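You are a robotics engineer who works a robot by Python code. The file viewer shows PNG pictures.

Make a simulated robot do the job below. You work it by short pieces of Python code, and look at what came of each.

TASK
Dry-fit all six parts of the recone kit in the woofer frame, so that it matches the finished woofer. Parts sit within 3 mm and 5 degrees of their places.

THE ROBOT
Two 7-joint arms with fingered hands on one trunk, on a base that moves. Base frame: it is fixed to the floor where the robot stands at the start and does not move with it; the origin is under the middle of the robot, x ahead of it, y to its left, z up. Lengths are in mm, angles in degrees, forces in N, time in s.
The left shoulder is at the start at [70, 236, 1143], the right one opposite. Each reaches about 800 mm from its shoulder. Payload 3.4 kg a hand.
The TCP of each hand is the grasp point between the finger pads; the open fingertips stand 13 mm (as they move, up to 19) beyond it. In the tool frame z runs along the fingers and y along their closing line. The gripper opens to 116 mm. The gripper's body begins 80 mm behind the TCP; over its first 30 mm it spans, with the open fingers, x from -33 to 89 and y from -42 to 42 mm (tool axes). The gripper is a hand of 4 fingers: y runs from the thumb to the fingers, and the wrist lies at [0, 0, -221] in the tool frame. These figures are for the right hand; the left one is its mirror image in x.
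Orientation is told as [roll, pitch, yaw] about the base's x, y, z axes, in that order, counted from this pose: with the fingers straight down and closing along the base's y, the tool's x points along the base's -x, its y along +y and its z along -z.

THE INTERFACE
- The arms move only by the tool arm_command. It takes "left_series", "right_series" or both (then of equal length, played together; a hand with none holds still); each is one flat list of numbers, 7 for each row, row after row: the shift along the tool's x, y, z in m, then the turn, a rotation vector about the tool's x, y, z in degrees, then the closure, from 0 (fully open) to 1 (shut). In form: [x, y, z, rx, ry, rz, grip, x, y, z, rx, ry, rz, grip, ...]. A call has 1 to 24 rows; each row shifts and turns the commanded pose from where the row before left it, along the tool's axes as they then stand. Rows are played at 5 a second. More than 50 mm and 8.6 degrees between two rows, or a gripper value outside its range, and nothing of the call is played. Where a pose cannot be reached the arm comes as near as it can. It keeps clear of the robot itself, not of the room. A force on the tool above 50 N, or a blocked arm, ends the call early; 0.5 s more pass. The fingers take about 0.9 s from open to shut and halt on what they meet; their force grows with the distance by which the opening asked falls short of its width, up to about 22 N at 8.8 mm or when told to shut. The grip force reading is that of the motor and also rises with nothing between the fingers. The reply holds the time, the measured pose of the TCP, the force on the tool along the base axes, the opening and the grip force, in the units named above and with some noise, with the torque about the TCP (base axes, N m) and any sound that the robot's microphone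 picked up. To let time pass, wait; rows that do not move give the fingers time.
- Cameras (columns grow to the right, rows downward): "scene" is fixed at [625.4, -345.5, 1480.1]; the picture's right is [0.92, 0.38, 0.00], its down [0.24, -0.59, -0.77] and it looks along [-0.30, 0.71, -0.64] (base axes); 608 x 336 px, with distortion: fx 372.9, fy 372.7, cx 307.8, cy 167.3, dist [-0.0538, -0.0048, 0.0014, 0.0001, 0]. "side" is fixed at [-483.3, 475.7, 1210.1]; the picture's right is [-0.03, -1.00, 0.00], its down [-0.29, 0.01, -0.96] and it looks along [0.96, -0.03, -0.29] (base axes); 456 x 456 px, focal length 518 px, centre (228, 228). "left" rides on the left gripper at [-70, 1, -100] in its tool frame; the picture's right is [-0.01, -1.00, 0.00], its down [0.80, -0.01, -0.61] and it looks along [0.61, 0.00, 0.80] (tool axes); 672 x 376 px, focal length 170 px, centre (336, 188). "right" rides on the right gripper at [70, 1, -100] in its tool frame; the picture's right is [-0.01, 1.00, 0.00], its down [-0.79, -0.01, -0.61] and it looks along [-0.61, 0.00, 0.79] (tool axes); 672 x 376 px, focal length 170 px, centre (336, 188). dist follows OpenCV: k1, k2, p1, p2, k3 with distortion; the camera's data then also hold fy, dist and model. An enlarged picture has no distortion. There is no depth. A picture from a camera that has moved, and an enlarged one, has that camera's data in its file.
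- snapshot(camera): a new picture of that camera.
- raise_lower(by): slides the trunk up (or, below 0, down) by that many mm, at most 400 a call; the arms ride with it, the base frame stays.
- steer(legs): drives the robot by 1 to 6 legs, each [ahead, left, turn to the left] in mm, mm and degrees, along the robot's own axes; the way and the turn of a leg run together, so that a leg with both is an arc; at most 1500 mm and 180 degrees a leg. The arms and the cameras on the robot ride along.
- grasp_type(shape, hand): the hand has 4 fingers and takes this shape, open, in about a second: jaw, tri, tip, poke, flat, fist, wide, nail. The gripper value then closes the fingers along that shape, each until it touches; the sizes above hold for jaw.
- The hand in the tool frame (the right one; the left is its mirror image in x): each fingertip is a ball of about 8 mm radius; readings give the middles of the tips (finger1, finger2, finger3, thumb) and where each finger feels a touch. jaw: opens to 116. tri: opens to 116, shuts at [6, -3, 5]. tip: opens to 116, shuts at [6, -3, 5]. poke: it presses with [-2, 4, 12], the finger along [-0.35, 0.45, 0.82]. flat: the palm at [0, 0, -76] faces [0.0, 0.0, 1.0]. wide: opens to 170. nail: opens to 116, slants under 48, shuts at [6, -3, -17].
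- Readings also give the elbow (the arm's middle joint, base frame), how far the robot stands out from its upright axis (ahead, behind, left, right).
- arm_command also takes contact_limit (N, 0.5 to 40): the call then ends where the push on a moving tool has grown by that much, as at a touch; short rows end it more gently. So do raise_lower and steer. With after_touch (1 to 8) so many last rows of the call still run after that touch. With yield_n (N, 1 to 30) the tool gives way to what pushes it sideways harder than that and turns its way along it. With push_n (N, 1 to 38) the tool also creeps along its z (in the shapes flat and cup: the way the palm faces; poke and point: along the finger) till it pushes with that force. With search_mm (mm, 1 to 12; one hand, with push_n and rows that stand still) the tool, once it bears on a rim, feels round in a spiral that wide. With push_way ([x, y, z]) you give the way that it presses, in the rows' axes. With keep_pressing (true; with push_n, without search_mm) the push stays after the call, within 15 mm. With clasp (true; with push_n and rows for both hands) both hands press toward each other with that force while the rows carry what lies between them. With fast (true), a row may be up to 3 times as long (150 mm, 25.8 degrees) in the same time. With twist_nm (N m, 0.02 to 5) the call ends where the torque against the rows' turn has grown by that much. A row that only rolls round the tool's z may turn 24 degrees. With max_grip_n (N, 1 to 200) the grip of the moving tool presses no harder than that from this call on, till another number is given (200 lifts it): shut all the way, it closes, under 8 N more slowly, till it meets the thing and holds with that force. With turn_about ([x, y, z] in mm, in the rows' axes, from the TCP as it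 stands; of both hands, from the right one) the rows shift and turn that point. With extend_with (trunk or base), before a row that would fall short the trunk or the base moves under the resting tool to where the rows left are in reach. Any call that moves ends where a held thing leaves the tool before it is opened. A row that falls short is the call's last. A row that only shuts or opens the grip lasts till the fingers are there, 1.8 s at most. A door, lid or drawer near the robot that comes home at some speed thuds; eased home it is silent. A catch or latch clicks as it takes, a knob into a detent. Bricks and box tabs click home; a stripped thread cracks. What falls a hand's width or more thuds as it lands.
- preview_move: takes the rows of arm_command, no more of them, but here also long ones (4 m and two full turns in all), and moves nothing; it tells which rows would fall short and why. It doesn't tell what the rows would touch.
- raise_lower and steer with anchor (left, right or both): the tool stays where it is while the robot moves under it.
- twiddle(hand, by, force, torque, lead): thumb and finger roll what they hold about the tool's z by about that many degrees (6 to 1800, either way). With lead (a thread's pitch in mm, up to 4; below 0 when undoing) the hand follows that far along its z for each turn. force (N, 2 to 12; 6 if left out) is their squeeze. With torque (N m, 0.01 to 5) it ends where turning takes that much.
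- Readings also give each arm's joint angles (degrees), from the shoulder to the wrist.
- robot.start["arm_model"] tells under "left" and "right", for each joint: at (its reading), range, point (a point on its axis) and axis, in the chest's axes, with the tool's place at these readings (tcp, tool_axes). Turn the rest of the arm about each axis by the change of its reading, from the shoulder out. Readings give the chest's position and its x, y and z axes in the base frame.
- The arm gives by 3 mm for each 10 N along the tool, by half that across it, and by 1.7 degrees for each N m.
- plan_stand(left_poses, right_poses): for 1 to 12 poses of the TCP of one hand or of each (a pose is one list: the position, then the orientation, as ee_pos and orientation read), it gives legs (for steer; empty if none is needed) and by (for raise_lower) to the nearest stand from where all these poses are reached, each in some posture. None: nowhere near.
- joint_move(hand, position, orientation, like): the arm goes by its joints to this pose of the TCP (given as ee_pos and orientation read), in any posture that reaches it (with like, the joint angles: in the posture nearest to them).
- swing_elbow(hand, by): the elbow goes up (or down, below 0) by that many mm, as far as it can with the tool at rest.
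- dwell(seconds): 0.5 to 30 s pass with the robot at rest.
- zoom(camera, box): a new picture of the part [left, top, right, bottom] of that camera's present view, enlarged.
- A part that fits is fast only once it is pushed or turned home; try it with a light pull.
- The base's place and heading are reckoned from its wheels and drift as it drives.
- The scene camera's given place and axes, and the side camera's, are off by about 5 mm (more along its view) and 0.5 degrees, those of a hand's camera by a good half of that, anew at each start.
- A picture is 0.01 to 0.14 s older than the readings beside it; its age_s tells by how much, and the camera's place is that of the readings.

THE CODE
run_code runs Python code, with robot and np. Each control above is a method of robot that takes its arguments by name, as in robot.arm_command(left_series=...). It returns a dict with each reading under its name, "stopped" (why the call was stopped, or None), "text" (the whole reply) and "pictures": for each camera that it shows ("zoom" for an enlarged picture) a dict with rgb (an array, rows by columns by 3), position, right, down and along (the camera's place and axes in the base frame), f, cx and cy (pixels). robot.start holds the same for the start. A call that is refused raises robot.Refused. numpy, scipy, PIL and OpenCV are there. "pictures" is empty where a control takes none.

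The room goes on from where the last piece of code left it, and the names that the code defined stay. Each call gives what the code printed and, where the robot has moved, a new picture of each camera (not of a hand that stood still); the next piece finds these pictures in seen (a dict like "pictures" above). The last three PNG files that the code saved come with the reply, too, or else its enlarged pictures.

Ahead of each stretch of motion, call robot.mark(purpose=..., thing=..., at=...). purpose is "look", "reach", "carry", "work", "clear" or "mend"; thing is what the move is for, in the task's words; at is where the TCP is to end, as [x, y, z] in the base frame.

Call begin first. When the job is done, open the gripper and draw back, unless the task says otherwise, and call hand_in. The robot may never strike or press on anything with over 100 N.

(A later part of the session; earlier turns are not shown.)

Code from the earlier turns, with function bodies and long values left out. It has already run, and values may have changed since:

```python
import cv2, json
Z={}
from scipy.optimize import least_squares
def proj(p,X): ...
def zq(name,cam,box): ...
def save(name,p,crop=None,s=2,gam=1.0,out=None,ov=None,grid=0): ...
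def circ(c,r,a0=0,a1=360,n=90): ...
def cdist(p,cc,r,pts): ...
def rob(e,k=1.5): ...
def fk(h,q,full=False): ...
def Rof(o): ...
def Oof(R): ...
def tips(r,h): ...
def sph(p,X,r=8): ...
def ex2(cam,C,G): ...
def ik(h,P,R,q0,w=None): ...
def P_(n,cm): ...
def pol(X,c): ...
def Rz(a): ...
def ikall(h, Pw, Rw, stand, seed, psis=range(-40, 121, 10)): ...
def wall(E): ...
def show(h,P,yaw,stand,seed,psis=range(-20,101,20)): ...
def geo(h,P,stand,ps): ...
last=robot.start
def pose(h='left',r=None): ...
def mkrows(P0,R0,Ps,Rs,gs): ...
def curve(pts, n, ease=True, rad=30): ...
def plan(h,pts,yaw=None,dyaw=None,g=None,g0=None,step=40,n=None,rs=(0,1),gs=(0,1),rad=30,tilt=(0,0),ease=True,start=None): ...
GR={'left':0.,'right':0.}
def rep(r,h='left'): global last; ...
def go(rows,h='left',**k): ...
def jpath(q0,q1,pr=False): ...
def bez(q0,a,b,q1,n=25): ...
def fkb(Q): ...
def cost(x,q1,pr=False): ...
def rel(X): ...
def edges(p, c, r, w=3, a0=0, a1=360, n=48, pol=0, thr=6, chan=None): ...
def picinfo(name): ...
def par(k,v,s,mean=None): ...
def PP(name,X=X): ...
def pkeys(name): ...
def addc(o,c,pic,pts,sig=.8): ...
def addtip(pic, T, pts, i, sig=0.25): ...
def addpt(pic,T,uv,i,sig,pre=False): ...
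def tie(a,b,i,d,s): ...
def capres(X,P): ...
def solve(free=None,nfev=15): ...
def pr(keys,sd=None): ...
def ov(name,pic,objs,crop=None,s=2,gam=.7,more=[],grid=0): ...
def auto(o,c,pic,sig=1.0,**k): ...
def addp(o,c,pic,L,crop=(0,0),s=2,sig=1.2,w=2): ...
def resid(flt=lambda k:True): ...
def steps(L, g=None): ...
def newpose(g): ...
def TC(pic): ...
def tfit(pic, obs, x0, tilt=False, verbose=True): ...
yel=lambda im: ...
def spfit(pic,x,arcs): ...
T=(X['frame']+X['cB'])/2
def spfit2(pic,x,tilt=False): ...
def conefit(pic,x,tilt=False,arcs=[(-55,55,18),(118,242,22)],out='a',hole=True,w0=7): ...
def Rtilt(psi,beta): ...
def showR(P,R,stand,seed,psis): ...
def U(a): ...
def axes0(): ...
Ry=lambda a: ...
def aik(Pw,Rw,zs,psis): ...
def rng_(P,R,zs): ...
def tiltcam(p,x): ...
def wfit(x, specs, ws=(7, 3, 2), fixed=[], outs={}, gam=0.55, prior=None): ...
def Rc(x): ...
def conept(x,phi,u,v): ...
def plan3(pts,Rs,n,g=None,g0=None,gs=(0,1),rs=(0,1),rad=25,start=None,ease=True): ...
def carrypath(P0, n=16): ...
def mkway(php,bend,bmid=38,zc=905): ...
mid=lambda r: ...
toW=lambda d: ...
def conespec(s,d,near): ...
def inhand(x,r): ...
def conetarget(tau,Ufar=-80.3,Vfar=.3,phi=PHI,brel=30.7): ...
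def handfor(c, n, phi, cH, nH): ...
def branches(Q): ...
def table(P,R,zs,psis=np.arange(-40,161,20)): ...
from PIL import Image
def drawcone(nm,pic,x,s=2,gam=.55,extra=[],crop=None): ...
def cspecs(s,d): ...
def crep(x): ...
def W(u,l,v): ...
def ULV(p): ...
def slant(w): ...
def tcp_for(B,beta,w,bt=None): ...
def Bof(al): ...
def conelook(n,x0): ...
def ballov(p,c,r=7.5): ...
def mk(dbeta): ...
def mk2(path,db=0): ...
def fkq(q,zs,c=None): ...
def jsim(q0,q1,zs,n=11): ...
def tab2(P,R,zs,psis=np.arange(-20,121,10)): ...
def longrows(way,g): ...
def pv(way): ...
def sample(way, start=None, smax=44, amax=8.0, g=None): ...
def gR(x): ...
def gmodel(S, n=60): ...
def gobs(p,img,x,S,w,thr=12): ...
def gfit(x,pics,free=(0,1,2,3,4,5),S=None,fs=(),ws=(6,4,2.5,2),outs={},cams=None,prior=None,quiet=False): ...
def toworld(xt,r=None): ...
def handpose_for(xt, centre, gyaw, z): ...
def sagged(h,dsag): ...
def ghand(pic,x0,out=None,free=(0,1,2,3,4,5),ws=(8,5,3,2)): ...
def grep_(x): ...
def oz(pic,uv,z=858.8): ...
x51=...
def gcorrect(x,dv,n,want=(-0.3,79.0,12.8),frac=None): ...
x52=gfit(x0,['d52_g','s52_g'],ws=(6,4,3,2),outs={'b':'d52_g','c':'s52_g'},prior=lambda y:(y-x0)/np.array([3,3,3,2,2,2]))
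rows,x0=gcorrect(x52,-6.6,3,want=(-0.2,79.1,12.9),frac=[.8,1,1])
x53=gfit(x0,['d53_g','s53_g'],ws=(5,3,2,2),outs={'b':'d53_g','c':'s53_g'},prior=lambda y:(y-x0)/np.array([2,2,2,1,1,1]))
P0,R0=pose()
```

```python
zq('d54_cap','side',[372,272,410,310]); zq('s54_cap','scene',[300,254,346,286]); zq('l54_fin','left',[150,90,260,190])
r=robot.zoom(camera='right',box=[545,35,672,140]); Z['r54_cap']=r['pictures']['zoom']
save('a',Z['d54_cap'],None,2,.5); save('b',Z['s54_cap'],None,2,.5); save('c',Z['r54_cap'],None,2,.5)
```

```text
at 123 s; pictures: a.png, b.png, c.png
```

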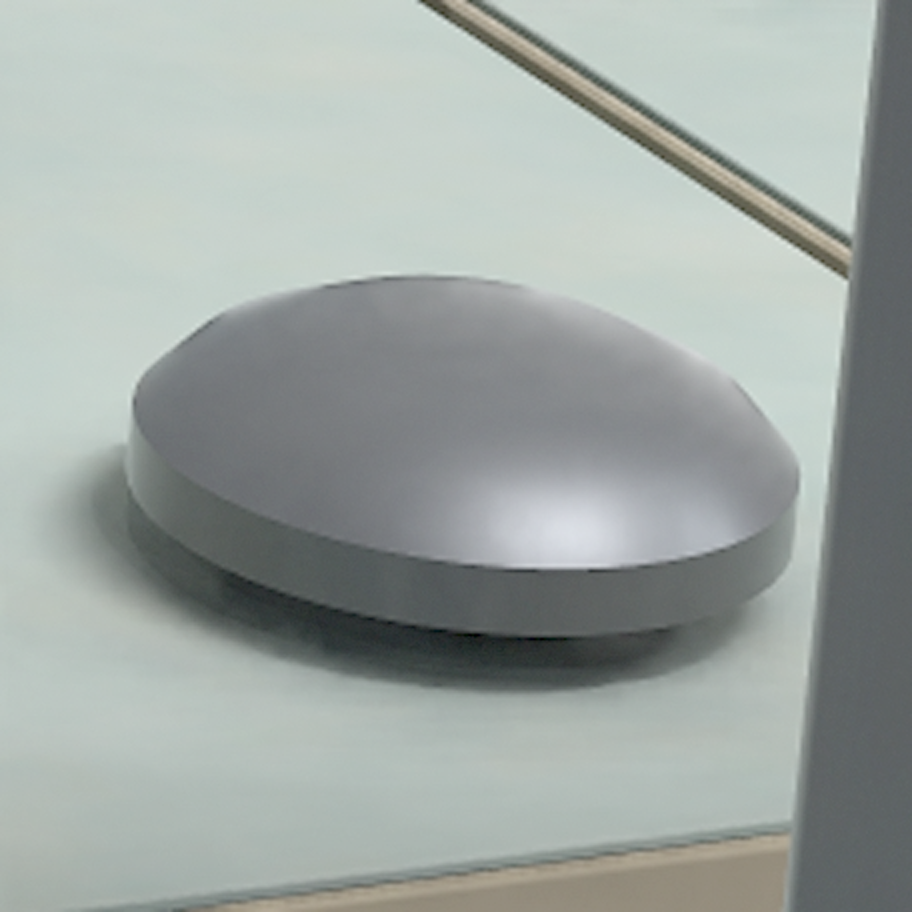

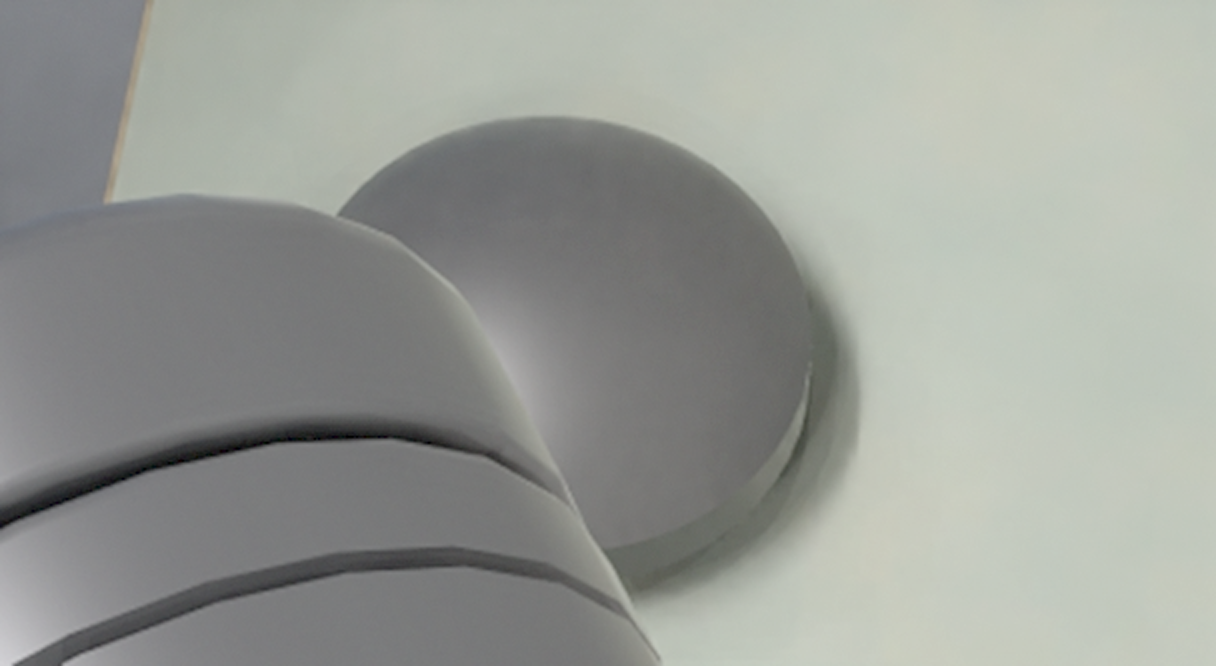

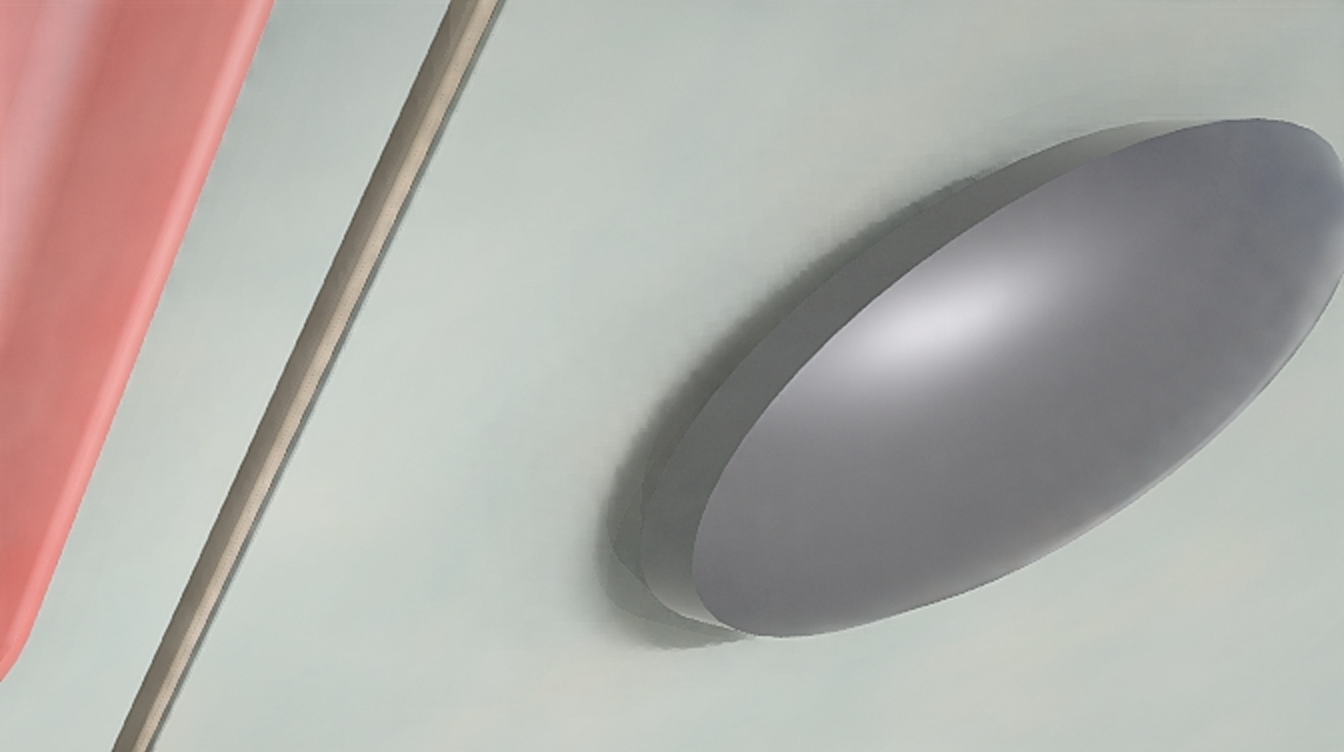

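```python
im=Z['d54_cap']['rgb'].astype(float); a=np.clip(im[230:370,40:420]*3.5,0,255).astype(np.uint8)
Image.fromarray(cv2.resize(a,None,fx=3.4,fy=3.4,interpolation=cv2.INTER_CUBIC)).save('a.png')
pd_,ps_=PP('d54_cap'),PP('s54_cap')
top_d=np.array([(133,410),(150,447),(200,490),(300,532),(400,557),(500,568),(600,568),(700,552),(760,528),(793,497)])/2
bot_d=np.array([(128,480),(150,520),(220,568),(300,598),(400,622),(500,635),(600,636),(700,620),(760,594)])/2
top_s=np.array([(810,340),(800,405),(765,462),(700,515),(620,547)])/2
def f(v): return np.r_[cdist(pd_,np.r_[v[:2],v[2]],v[4],top_d),cdist(pd_,np.r_[v[:2],v[3]],v[4],bot_d),cdist(ps_,np.r_[v[:2],v[2]],v[4],top_s),(v[4]-27)*2]
s=least_squares(f,[473,110,790,784,27]); print(s.x,np.abs(s.fun).max()); cp=s.x
o=lambda p:[(proj(p,circ(np.r_[cp[:2],z],r))-.5,c) for z,r,c in ((cp[2],27,(0,255,0)),(cp[3],27,(0,255,0)),(780.4,27,(255,0,0)),(780.4,19,(255,255,0)))]
save('b',Z['d54_cap'],None,2,.45,ov=o(pd_)); save('c',Z['s54_cap'],None,2,.5,ov=o(ps_))
```

```text
[473.83 108.62 791.6  785.64  26.7 ] 1.3533778202571038
at 123 s; pictures: a.png, b.png, c.png
```

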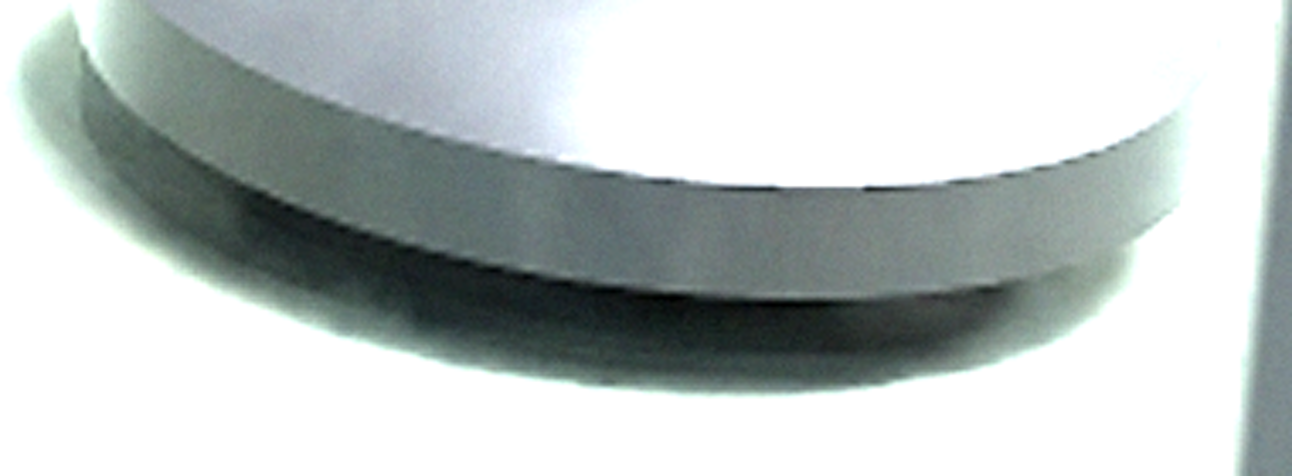

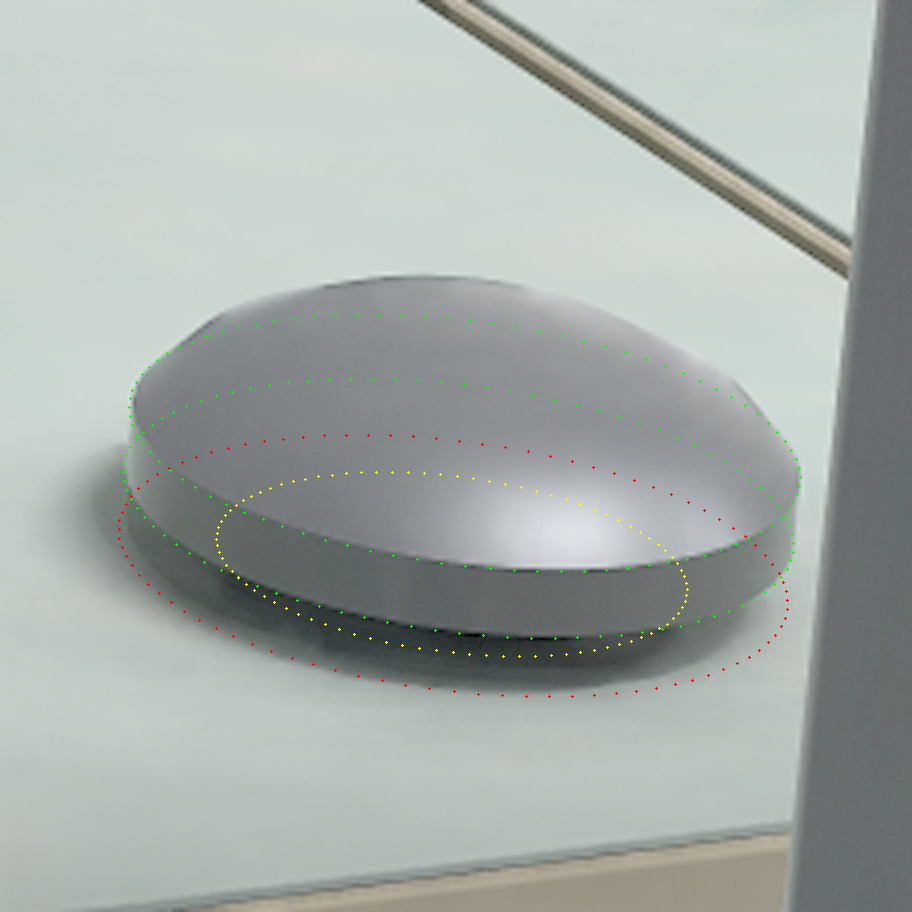

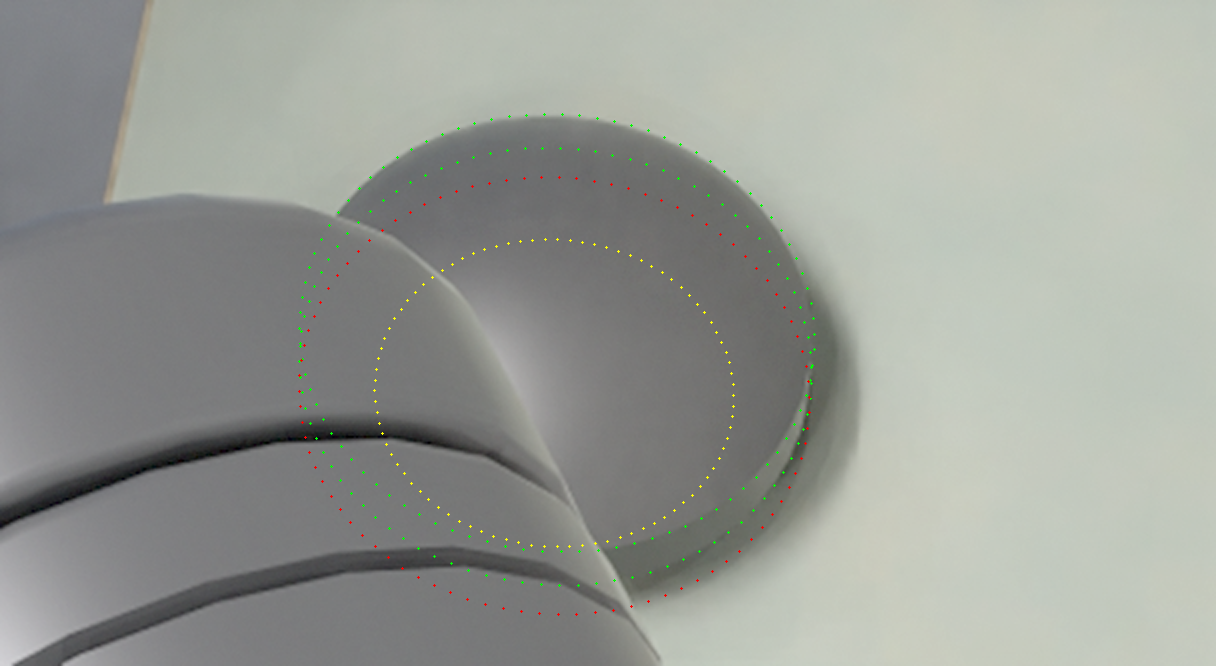

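```python
P0,R0=pose(); CP=np.r_[cp[:2],0]
w=[(P0+[-1,-2,36],[3,0,-77.4]),([505,300,905],[0,0,-77]),(CP+[3,25,862],[0,0,-77]),(CP+[0,0,838],[0,0,-77])]
rows,Kk=sample(w); a=np.array(rows).reshape(-1,7); n=len(a); a[:,6]=GR['left']*(1-np.clip((np.arange(n)-1.5)/(n-3.5),0,1)); rows=a.ravel().tolist()
print(np.c_[Kk[:,:3].round(0),(1-a[:,6])*116].round(0).tolist())
t=robot.preview_move(left_series=rows)['text']; print(t[:200])
if t.startswith('every'):
    robot.mark(purpose='reach',thing='dust cap',at=[float(v) for v in CP+[0,0,796]])
    r55=go(rows)
    r56=rep(robot.grasp_type(shape='jaw',hand='left')); GR['left']=0.
    zq('l56_cap','left',[270,130,410,240]); newpose('l56'); zq('d56_f','side',[165,205,285,325]); zq('s56_f','scene',[320,134,396,202])
    save('a',Z['l56_cap'],None,2,.6); save('b',Z['d56_f'],None,2,.7); save('c',Z['s56_f'],None,2,.7)
```

```text
[[528.0, 455.0, 874.0, 13.0], [522.0, 416.0, 891.0, 13.0], [516.0, 374.0, 897.0, 21.0], [509.0, 331.0, 899.0, 37.0], [503.0, 289.0, 897.0, 53.0], [496.0, 247.0, 890.0, 69.0], [489.0, 205.0, 880.0, 84.0], [482.0, 164.0, 869.0, 100.0], [476.0, 124.0, 853.0, 116.0], [474.0, 109.0, 838.0, 116.0]]
every row is in reach
left fingertips at the last pose, as now bent (base frame): [[493.0, 94.0, 856.0], [484.0, 131.0, 856.0], [456.0, 125.0, 856.0], [464.0, 87.0, 856.0]]
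t 126.2 stopped None | pos [473.7, 109.4, 837.6] [0.0, 0.0, -77.0] F [-0.1, 0.4, 0.2] T [0.0, 0.0, 0.01] w 115.3 gf 0.0
   tips [[-19.1, 65.8, 3.5], [19.0, 66.3, 4.8], [18.8, -65.6, 5.3], [-18.7, -65.2, 3.8]] q [61.7, 3.4, -86.3, 95.5, -118.2, 94.2, -81.6] elbow [420.7, 412.5, 1053.8] wall 453 chest [131.2, 160.7, 1177.8]
    ["left joints allow a turn about the tool's z of: [90.0, -270.0]"]
t 127.1 stopped None | pos [473.7, 109.4, 837.6] [0.0, 0.1, -77.0] F [0.8, -1.1, -0.3] T [-0.01, -0.03, -0.02] w 115.3 gf 0.1
   tips [[-19.1, 65.8, 3.5], [19.0, 66.3, 4.8], [18.8, -65.6, 5.3], [-18.7, -65.2, 3.8]] q [61.7, 3.4, -86.3, 95.5, -118.2, 94.2, -81.6] elbow [420.7, 412.5, 1053.8] wall 453 chest [131.2, 160.7, 1177.8]
at 127 s; pictures: scene, left, side, a.png, b.png, c.png
```

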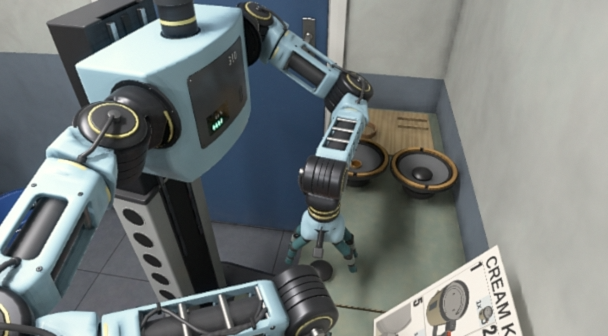

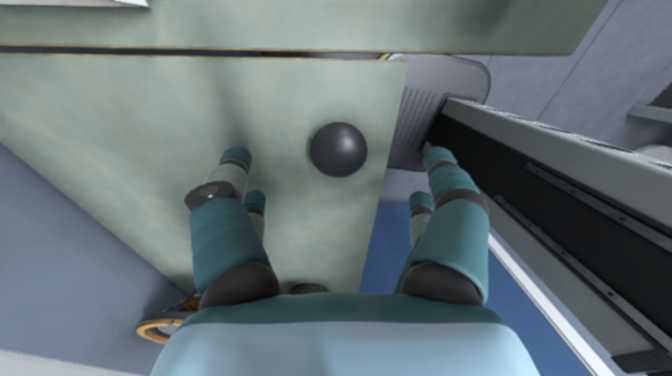

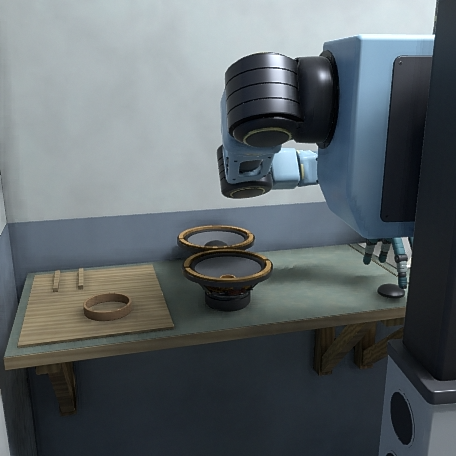

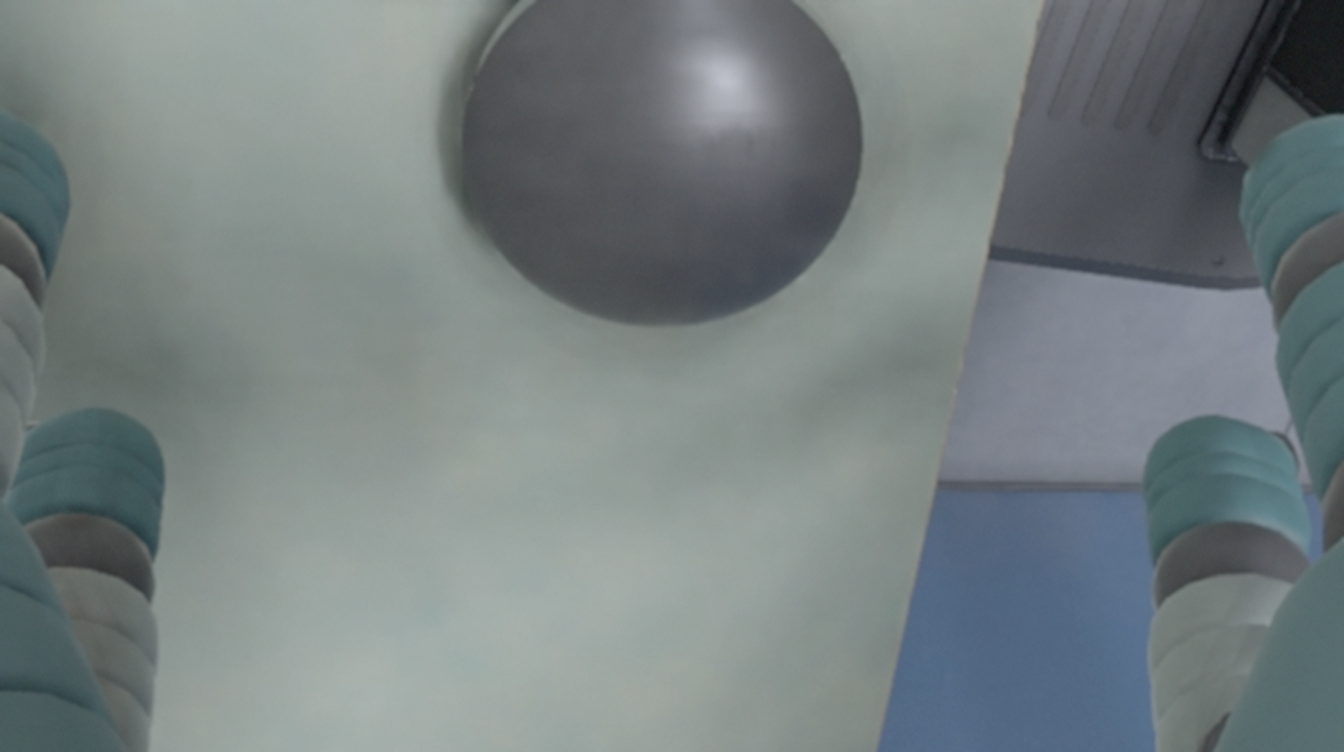

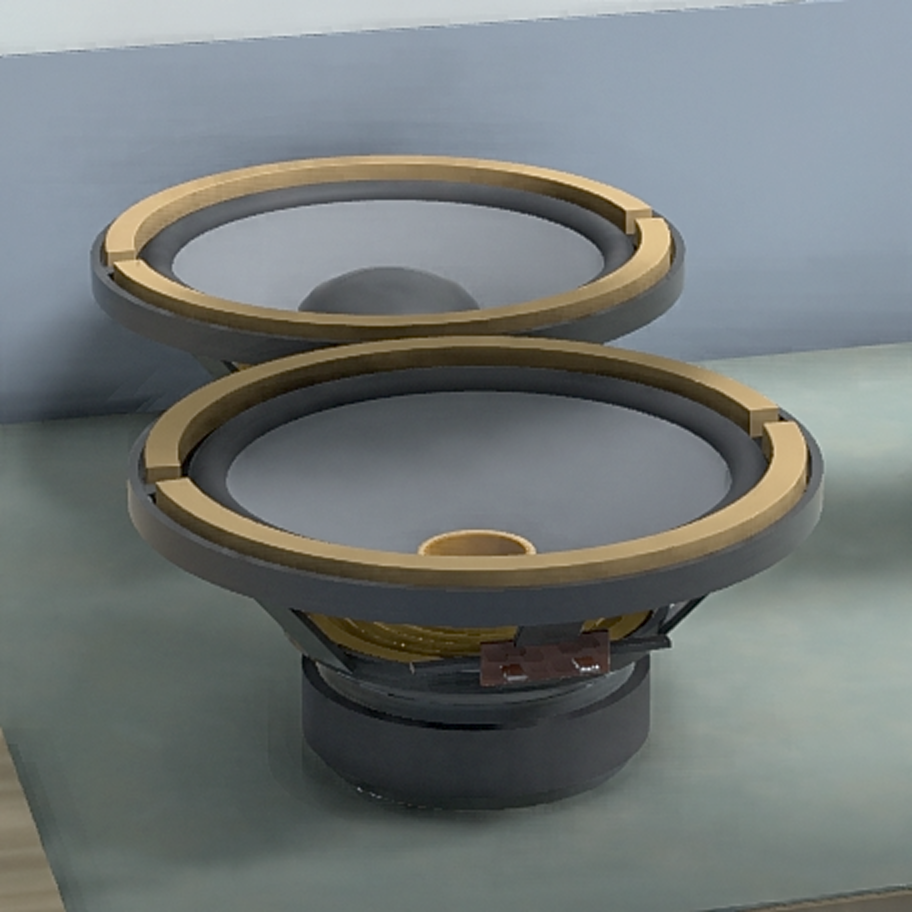

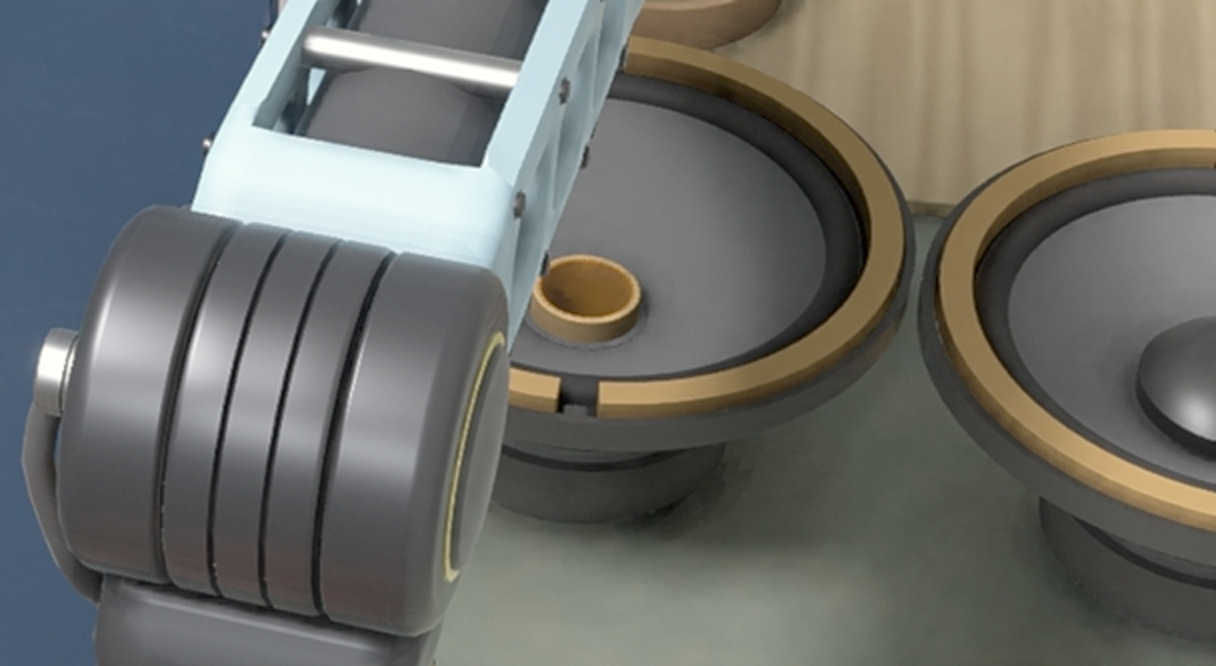

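```python
zq('l56_cap','left',[275,110,400,190]); p=PP('l56_cap')
c=np.r_[cp[:2],791.6]
for w_ in (8,4,3):
    pts=np.concatenate([edges(p,c,26.8,w=w_,a0=a,a1=b,n=n,pol=1,thr=8) for a,b,n in [(20,186,30)]])
    pts2=np.concatenate([edges(p,c,26.8,w=w_,a0=a,a1=b,n=n,pol=0,thr=6) for a,b,n in [(200,370,30)]])
    s=least_squares(lambda v:np.r_[rob(cdist(p,np.r_[v,791.6],26.8,pts),.7),rob(cdist(p,np.r_[v,791.6],26.8,pts2),.7)],c[:2]); c=np.r_[s.x,791.6]
print(c,np.std(s.fun))
s2=least_squares(lambda v:np.r_[rob(cdist(p,v,26.8,pts),.7),rob(cdist(p,v,26.8,pts2),.7)],c); print(s2.x,np.std(s2.fun))
save('a',Z['l56_cap'],None,2,.6,ov=[(proj(p,circ(c,26.8))-.5,(0,255,0)),(proj(p,circ(c-[0,0,6],26.8))-.5,(0,0,255)),(pts-.5,(255,0,0)),(pts2-.5,(255,0,0))])
zq('d56_cap','side',[362,250,412,300]); pd_=PP('d56_cap'); P,R=pose()
nom=P+np.array([[-19,65.7,5],[19,65.7,5],[19,-65.7,5],[-19,-65.7,5]])@R.T
save('b',Z['d56_cap'],None,2,.6,ov=[(ballov(pd_,b),(255,0,0)) for b in nom])
```

```text
[473.16 106.64 791.6 ] 0.28672350297417654
[473.19 106.58 791.77] 0.2847151042023923
at 127 s; pictures: a.png, b.png
```

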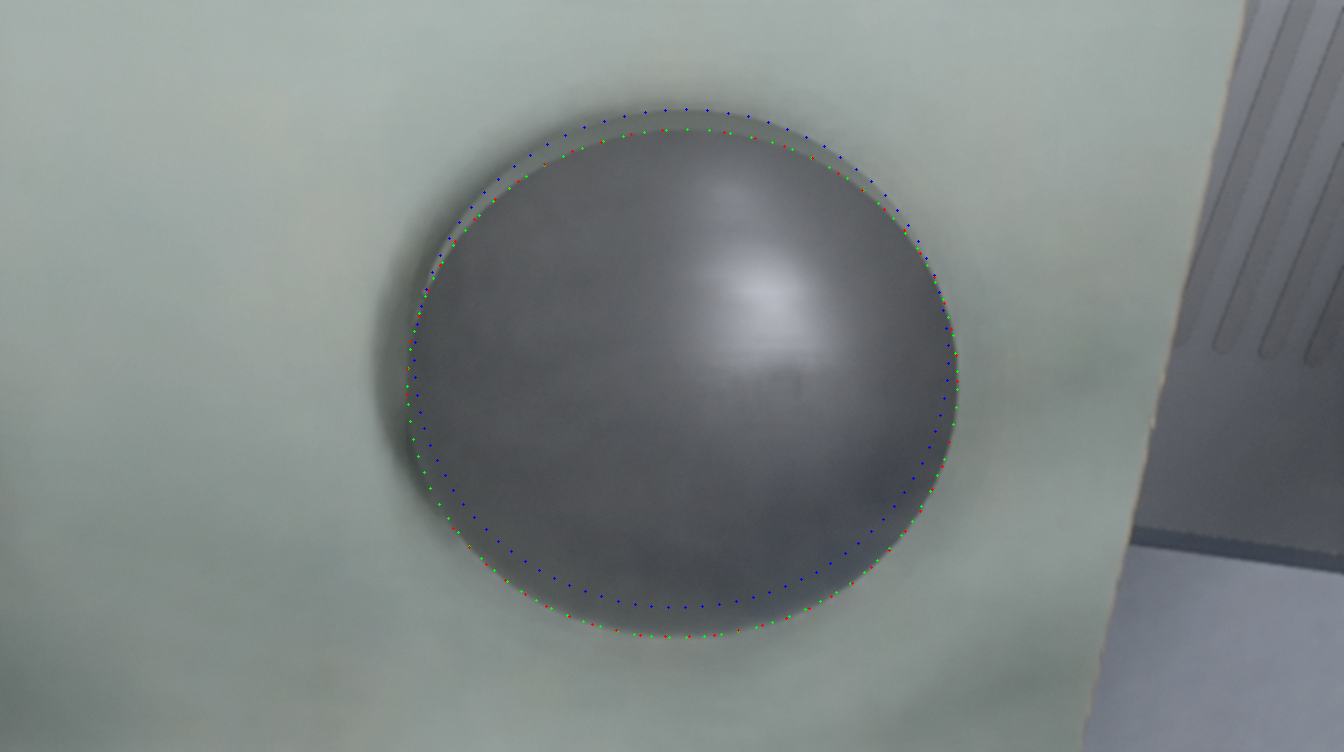

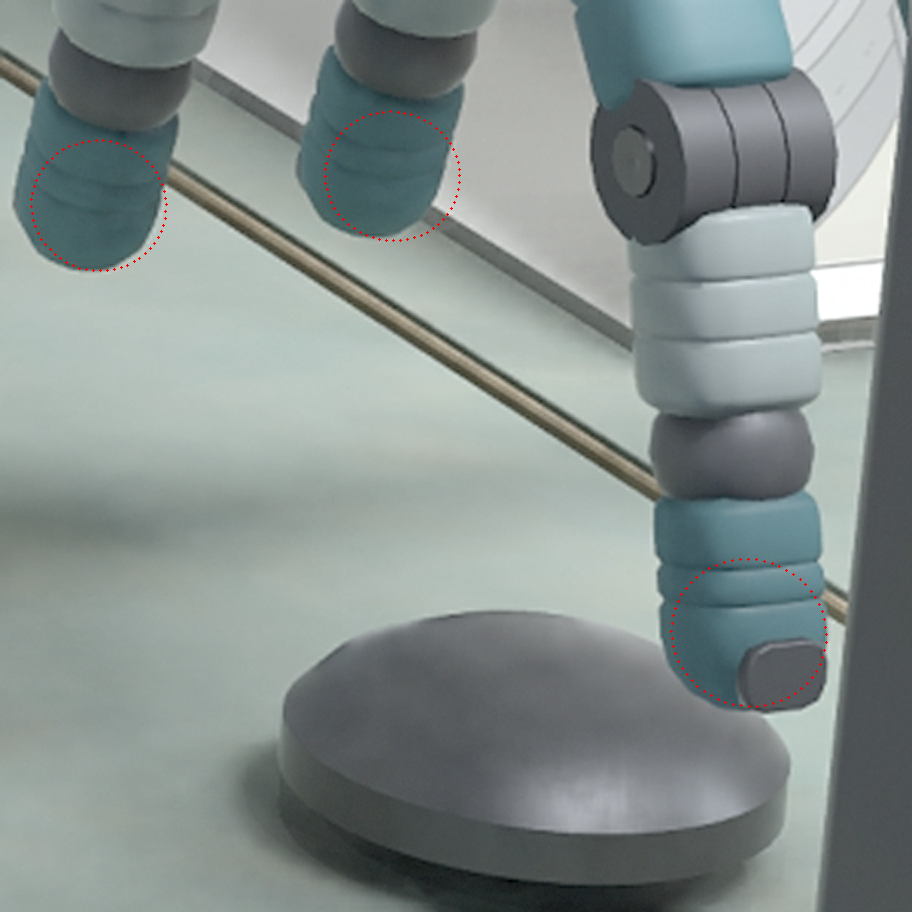

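```python
P0,R0=pose(); tgt=np.r_[c[:2],795.6]
rows=plan('left',[tgt],g=1-53/116,n=5,gs=(0,.85))
r57=go(rows)
zq('l57_cap','left',[265,135,415,235]); newpose('l57'); zq('d57_cap','side',[367,265,412,310])
def capfit(pic,x0,out=None,arcs=[(-125,-55,12),(55,125,12),(150,210,14),(-30,30,10)]):
    # in the flipped tool frame: centre of the skirt's top rim
    p=TC(pic); x=np.array(x0,float)
    for w_ in (9,5,3):
        pts=np.concatenate([edges(p,x,26.8,w=w_,a0=a,a1=b,n=n,pol=0,thr=6) for a,b,n in arcs])
        s=least_squares(lambda v:np.r_[rob(cdist(p,v,26.8,pts),.5),(v-x0)/4],x); x=s.x
    print('cap in hand',x.round(2),len(pts),np.median(abs(cdist(p,x,26.8,pts))).round(2))
    if out: save(out,Z[pic],None,2,.6,ov=[(proj(p,circ(x,26.8))-.5,(0,255,0)),(proj(p,circ(x-[0,0,6],26.8))-.5,(0,0,255)),(pts-.5,(255,0,0))])
    return x
k57=capfit('l57_cap',[0,0,-4],'a'); save('b',Z['d57_cap'],None,2,.6)
```

```text
t 128.6 stopped None | pos [472.7, 106.4, 796.5] [0.0, 0.1, -77.0] F [0.1, -0.1, 0.8] T [-0.01, 0.01, 0.04] w 53.7 gf 0.1
   tips [[-18.7, 34.8, 5.1], [19.1, 35.8, 5.5], [18.6, -36.2, 4.7], [-19.1, -33.8, 4.7]] q [58.9, 2.6, -90.1, 91.1, -121.2, 89.2, -82.9] elbow [414.0, 405.4, 1039.7] wall 458 chest [131.1, 160.7, 1177.8]
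    ["left joints allow a turn about the tool's z of: [90.0, -200.0]"]
cap in hand [ 0.07 -0.73 -3.12] 36 0.37
at 129 s; pictures: scene, left, side, a.png, b.png
```

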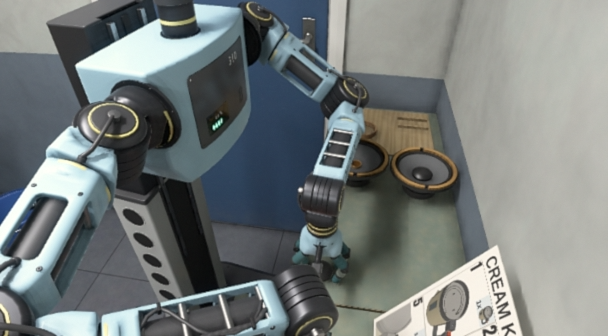

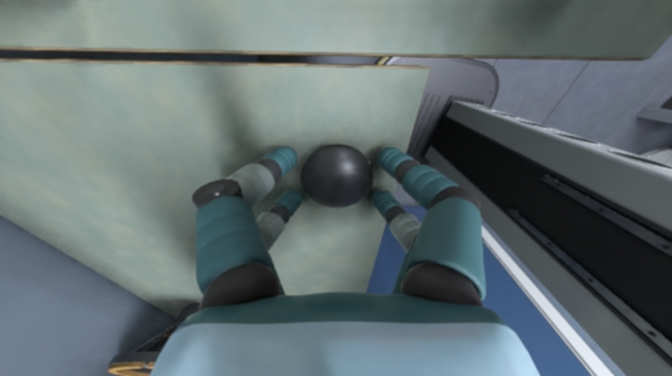

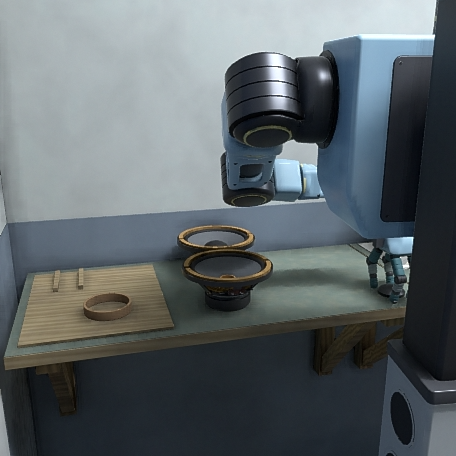

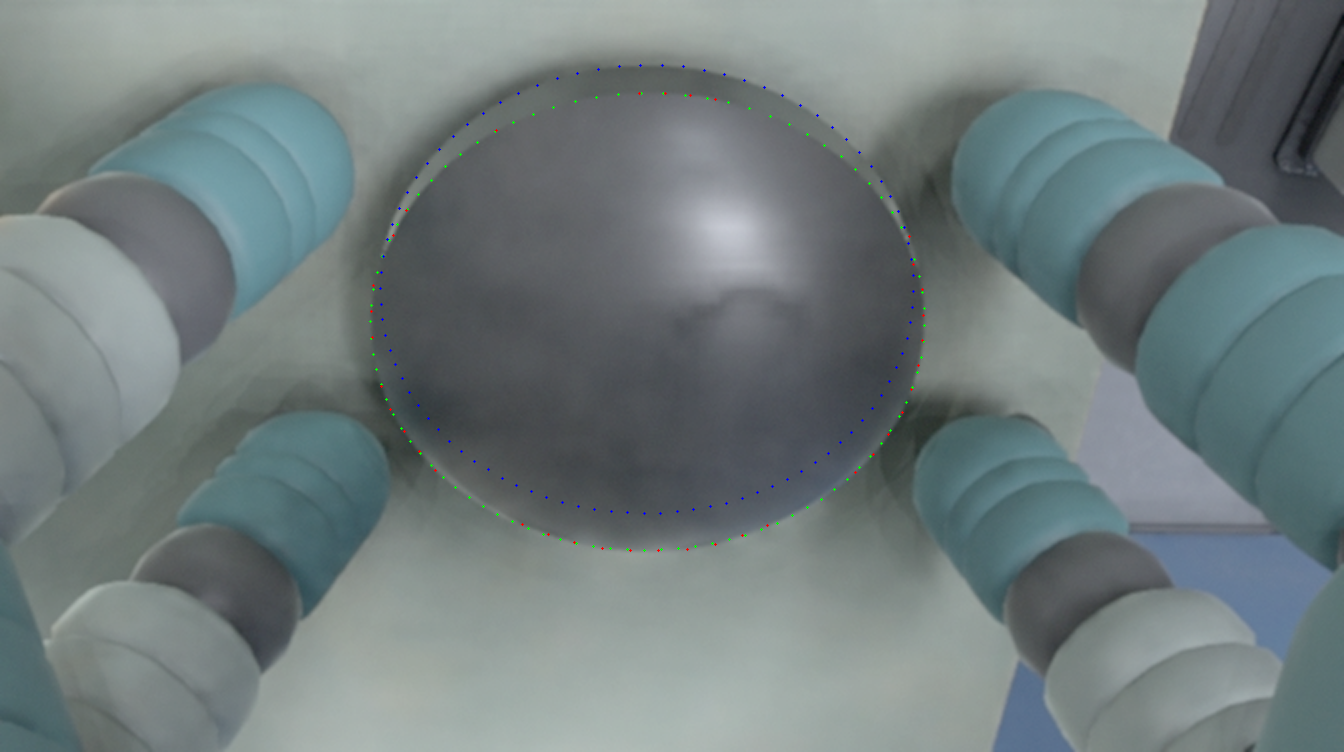

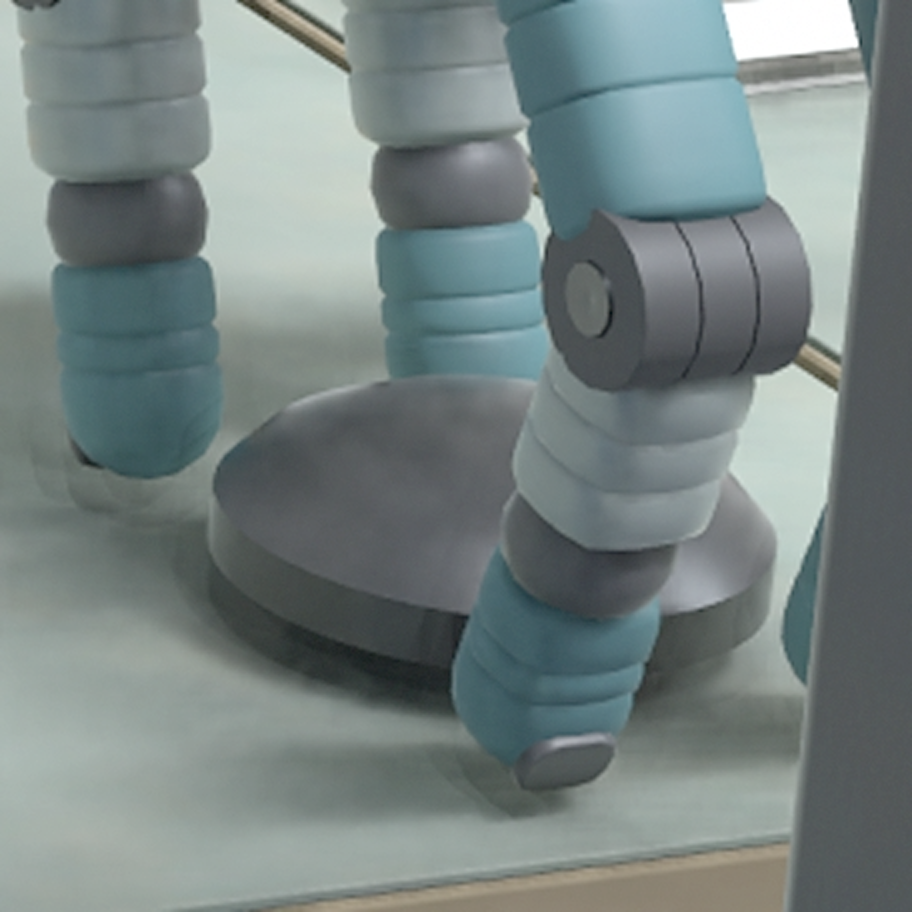

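```python
r58=go(steps([[0,0,-0.7],[0,0,0]],g=[GR['left'],1.0]),max_grip_n=3)
zq('l58_cap','left',[265,135,415,235]); k58=capfit('l58_cap',k57)
robot.mark(purpose='carry',thing='dust cap',at=[float(v) for v in np.r_[T,852]])
r59=go(steps([[0,0,6],[0,0,8]]))
zq('l59_cap','left',[265,135,415,235]); newpose('l59'); zq('d59_cap','side',[367,265,412,310]); k59=capfit('l59_cap',k58,'a'); save('b',Z['d59_cap'],None,2,.55)
```

```text
t 130.0 stopped None | pos [473.6, 107.7, 796.3] [0.0, 0.1, -77.0] F [0.1, 0.5, 0.4] T [-0.01, 0.0, 0.02] w 36.9 gf 2.9
   tips [[-20.0, 25.6, 3.6], [18.6, 27.4, 5.2], [19.9, -24.7, 5.5], [-18.1, -27.0, 5.3]] q [58.9, 2.6, -90.1, 91.0, -121.2, 89.0, -83.0] elbow [414.0, 405.4, 1039.7] wall 458 chest [131.2, 160.7, 1177.8]
    ['left_touch: [[-16.3, 21.8, 4.9], [16.0, 22.6, 5.3], [15.7, -21.3, 5.2], [-16.1, -20.8, 4.9]]', "left joints allow a turn about the tool's z of: [90.0, -200.0]"]
cap in hand [ 0.02 -0.27 -2.8 ] 31 0.6
t 130.9 stopped None | pos [475.2, 107.3, 808.5] [0.0, 0.1, -77.0] F [0.4, -0.6, -1.2] T [-0.03, 0.03, 0.02] w 36.9 gf 2.5
   tips [[-20.0, 25.6, 3.6], [18.6, 27.4, 5.2], [19.9, -24.7, 5.5], [-18.1, -27.0, 5.3]] q [60.1, 2.7, -89.1, 92.4, -120.0, 90.6, -82.4] elbow [417.5, 407.3, 1042.6] wall 457 chest [131.2, 160.7, 1177.8]
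    ['left_touch: [[-15.9, 21.5, 3.7], [15.6, 22.4, 5.7], [16.5, -21.2, 5.3], [-15.7, -21.2, 4.5]]', "left joints allow a turn about the tool's z of: [90.0, -200.0]"]
cap in hand [ 0.09 -0.28 -2.91] 33 0.4
at 131 s; pictures: scene, left, side, a.png, b.png
```

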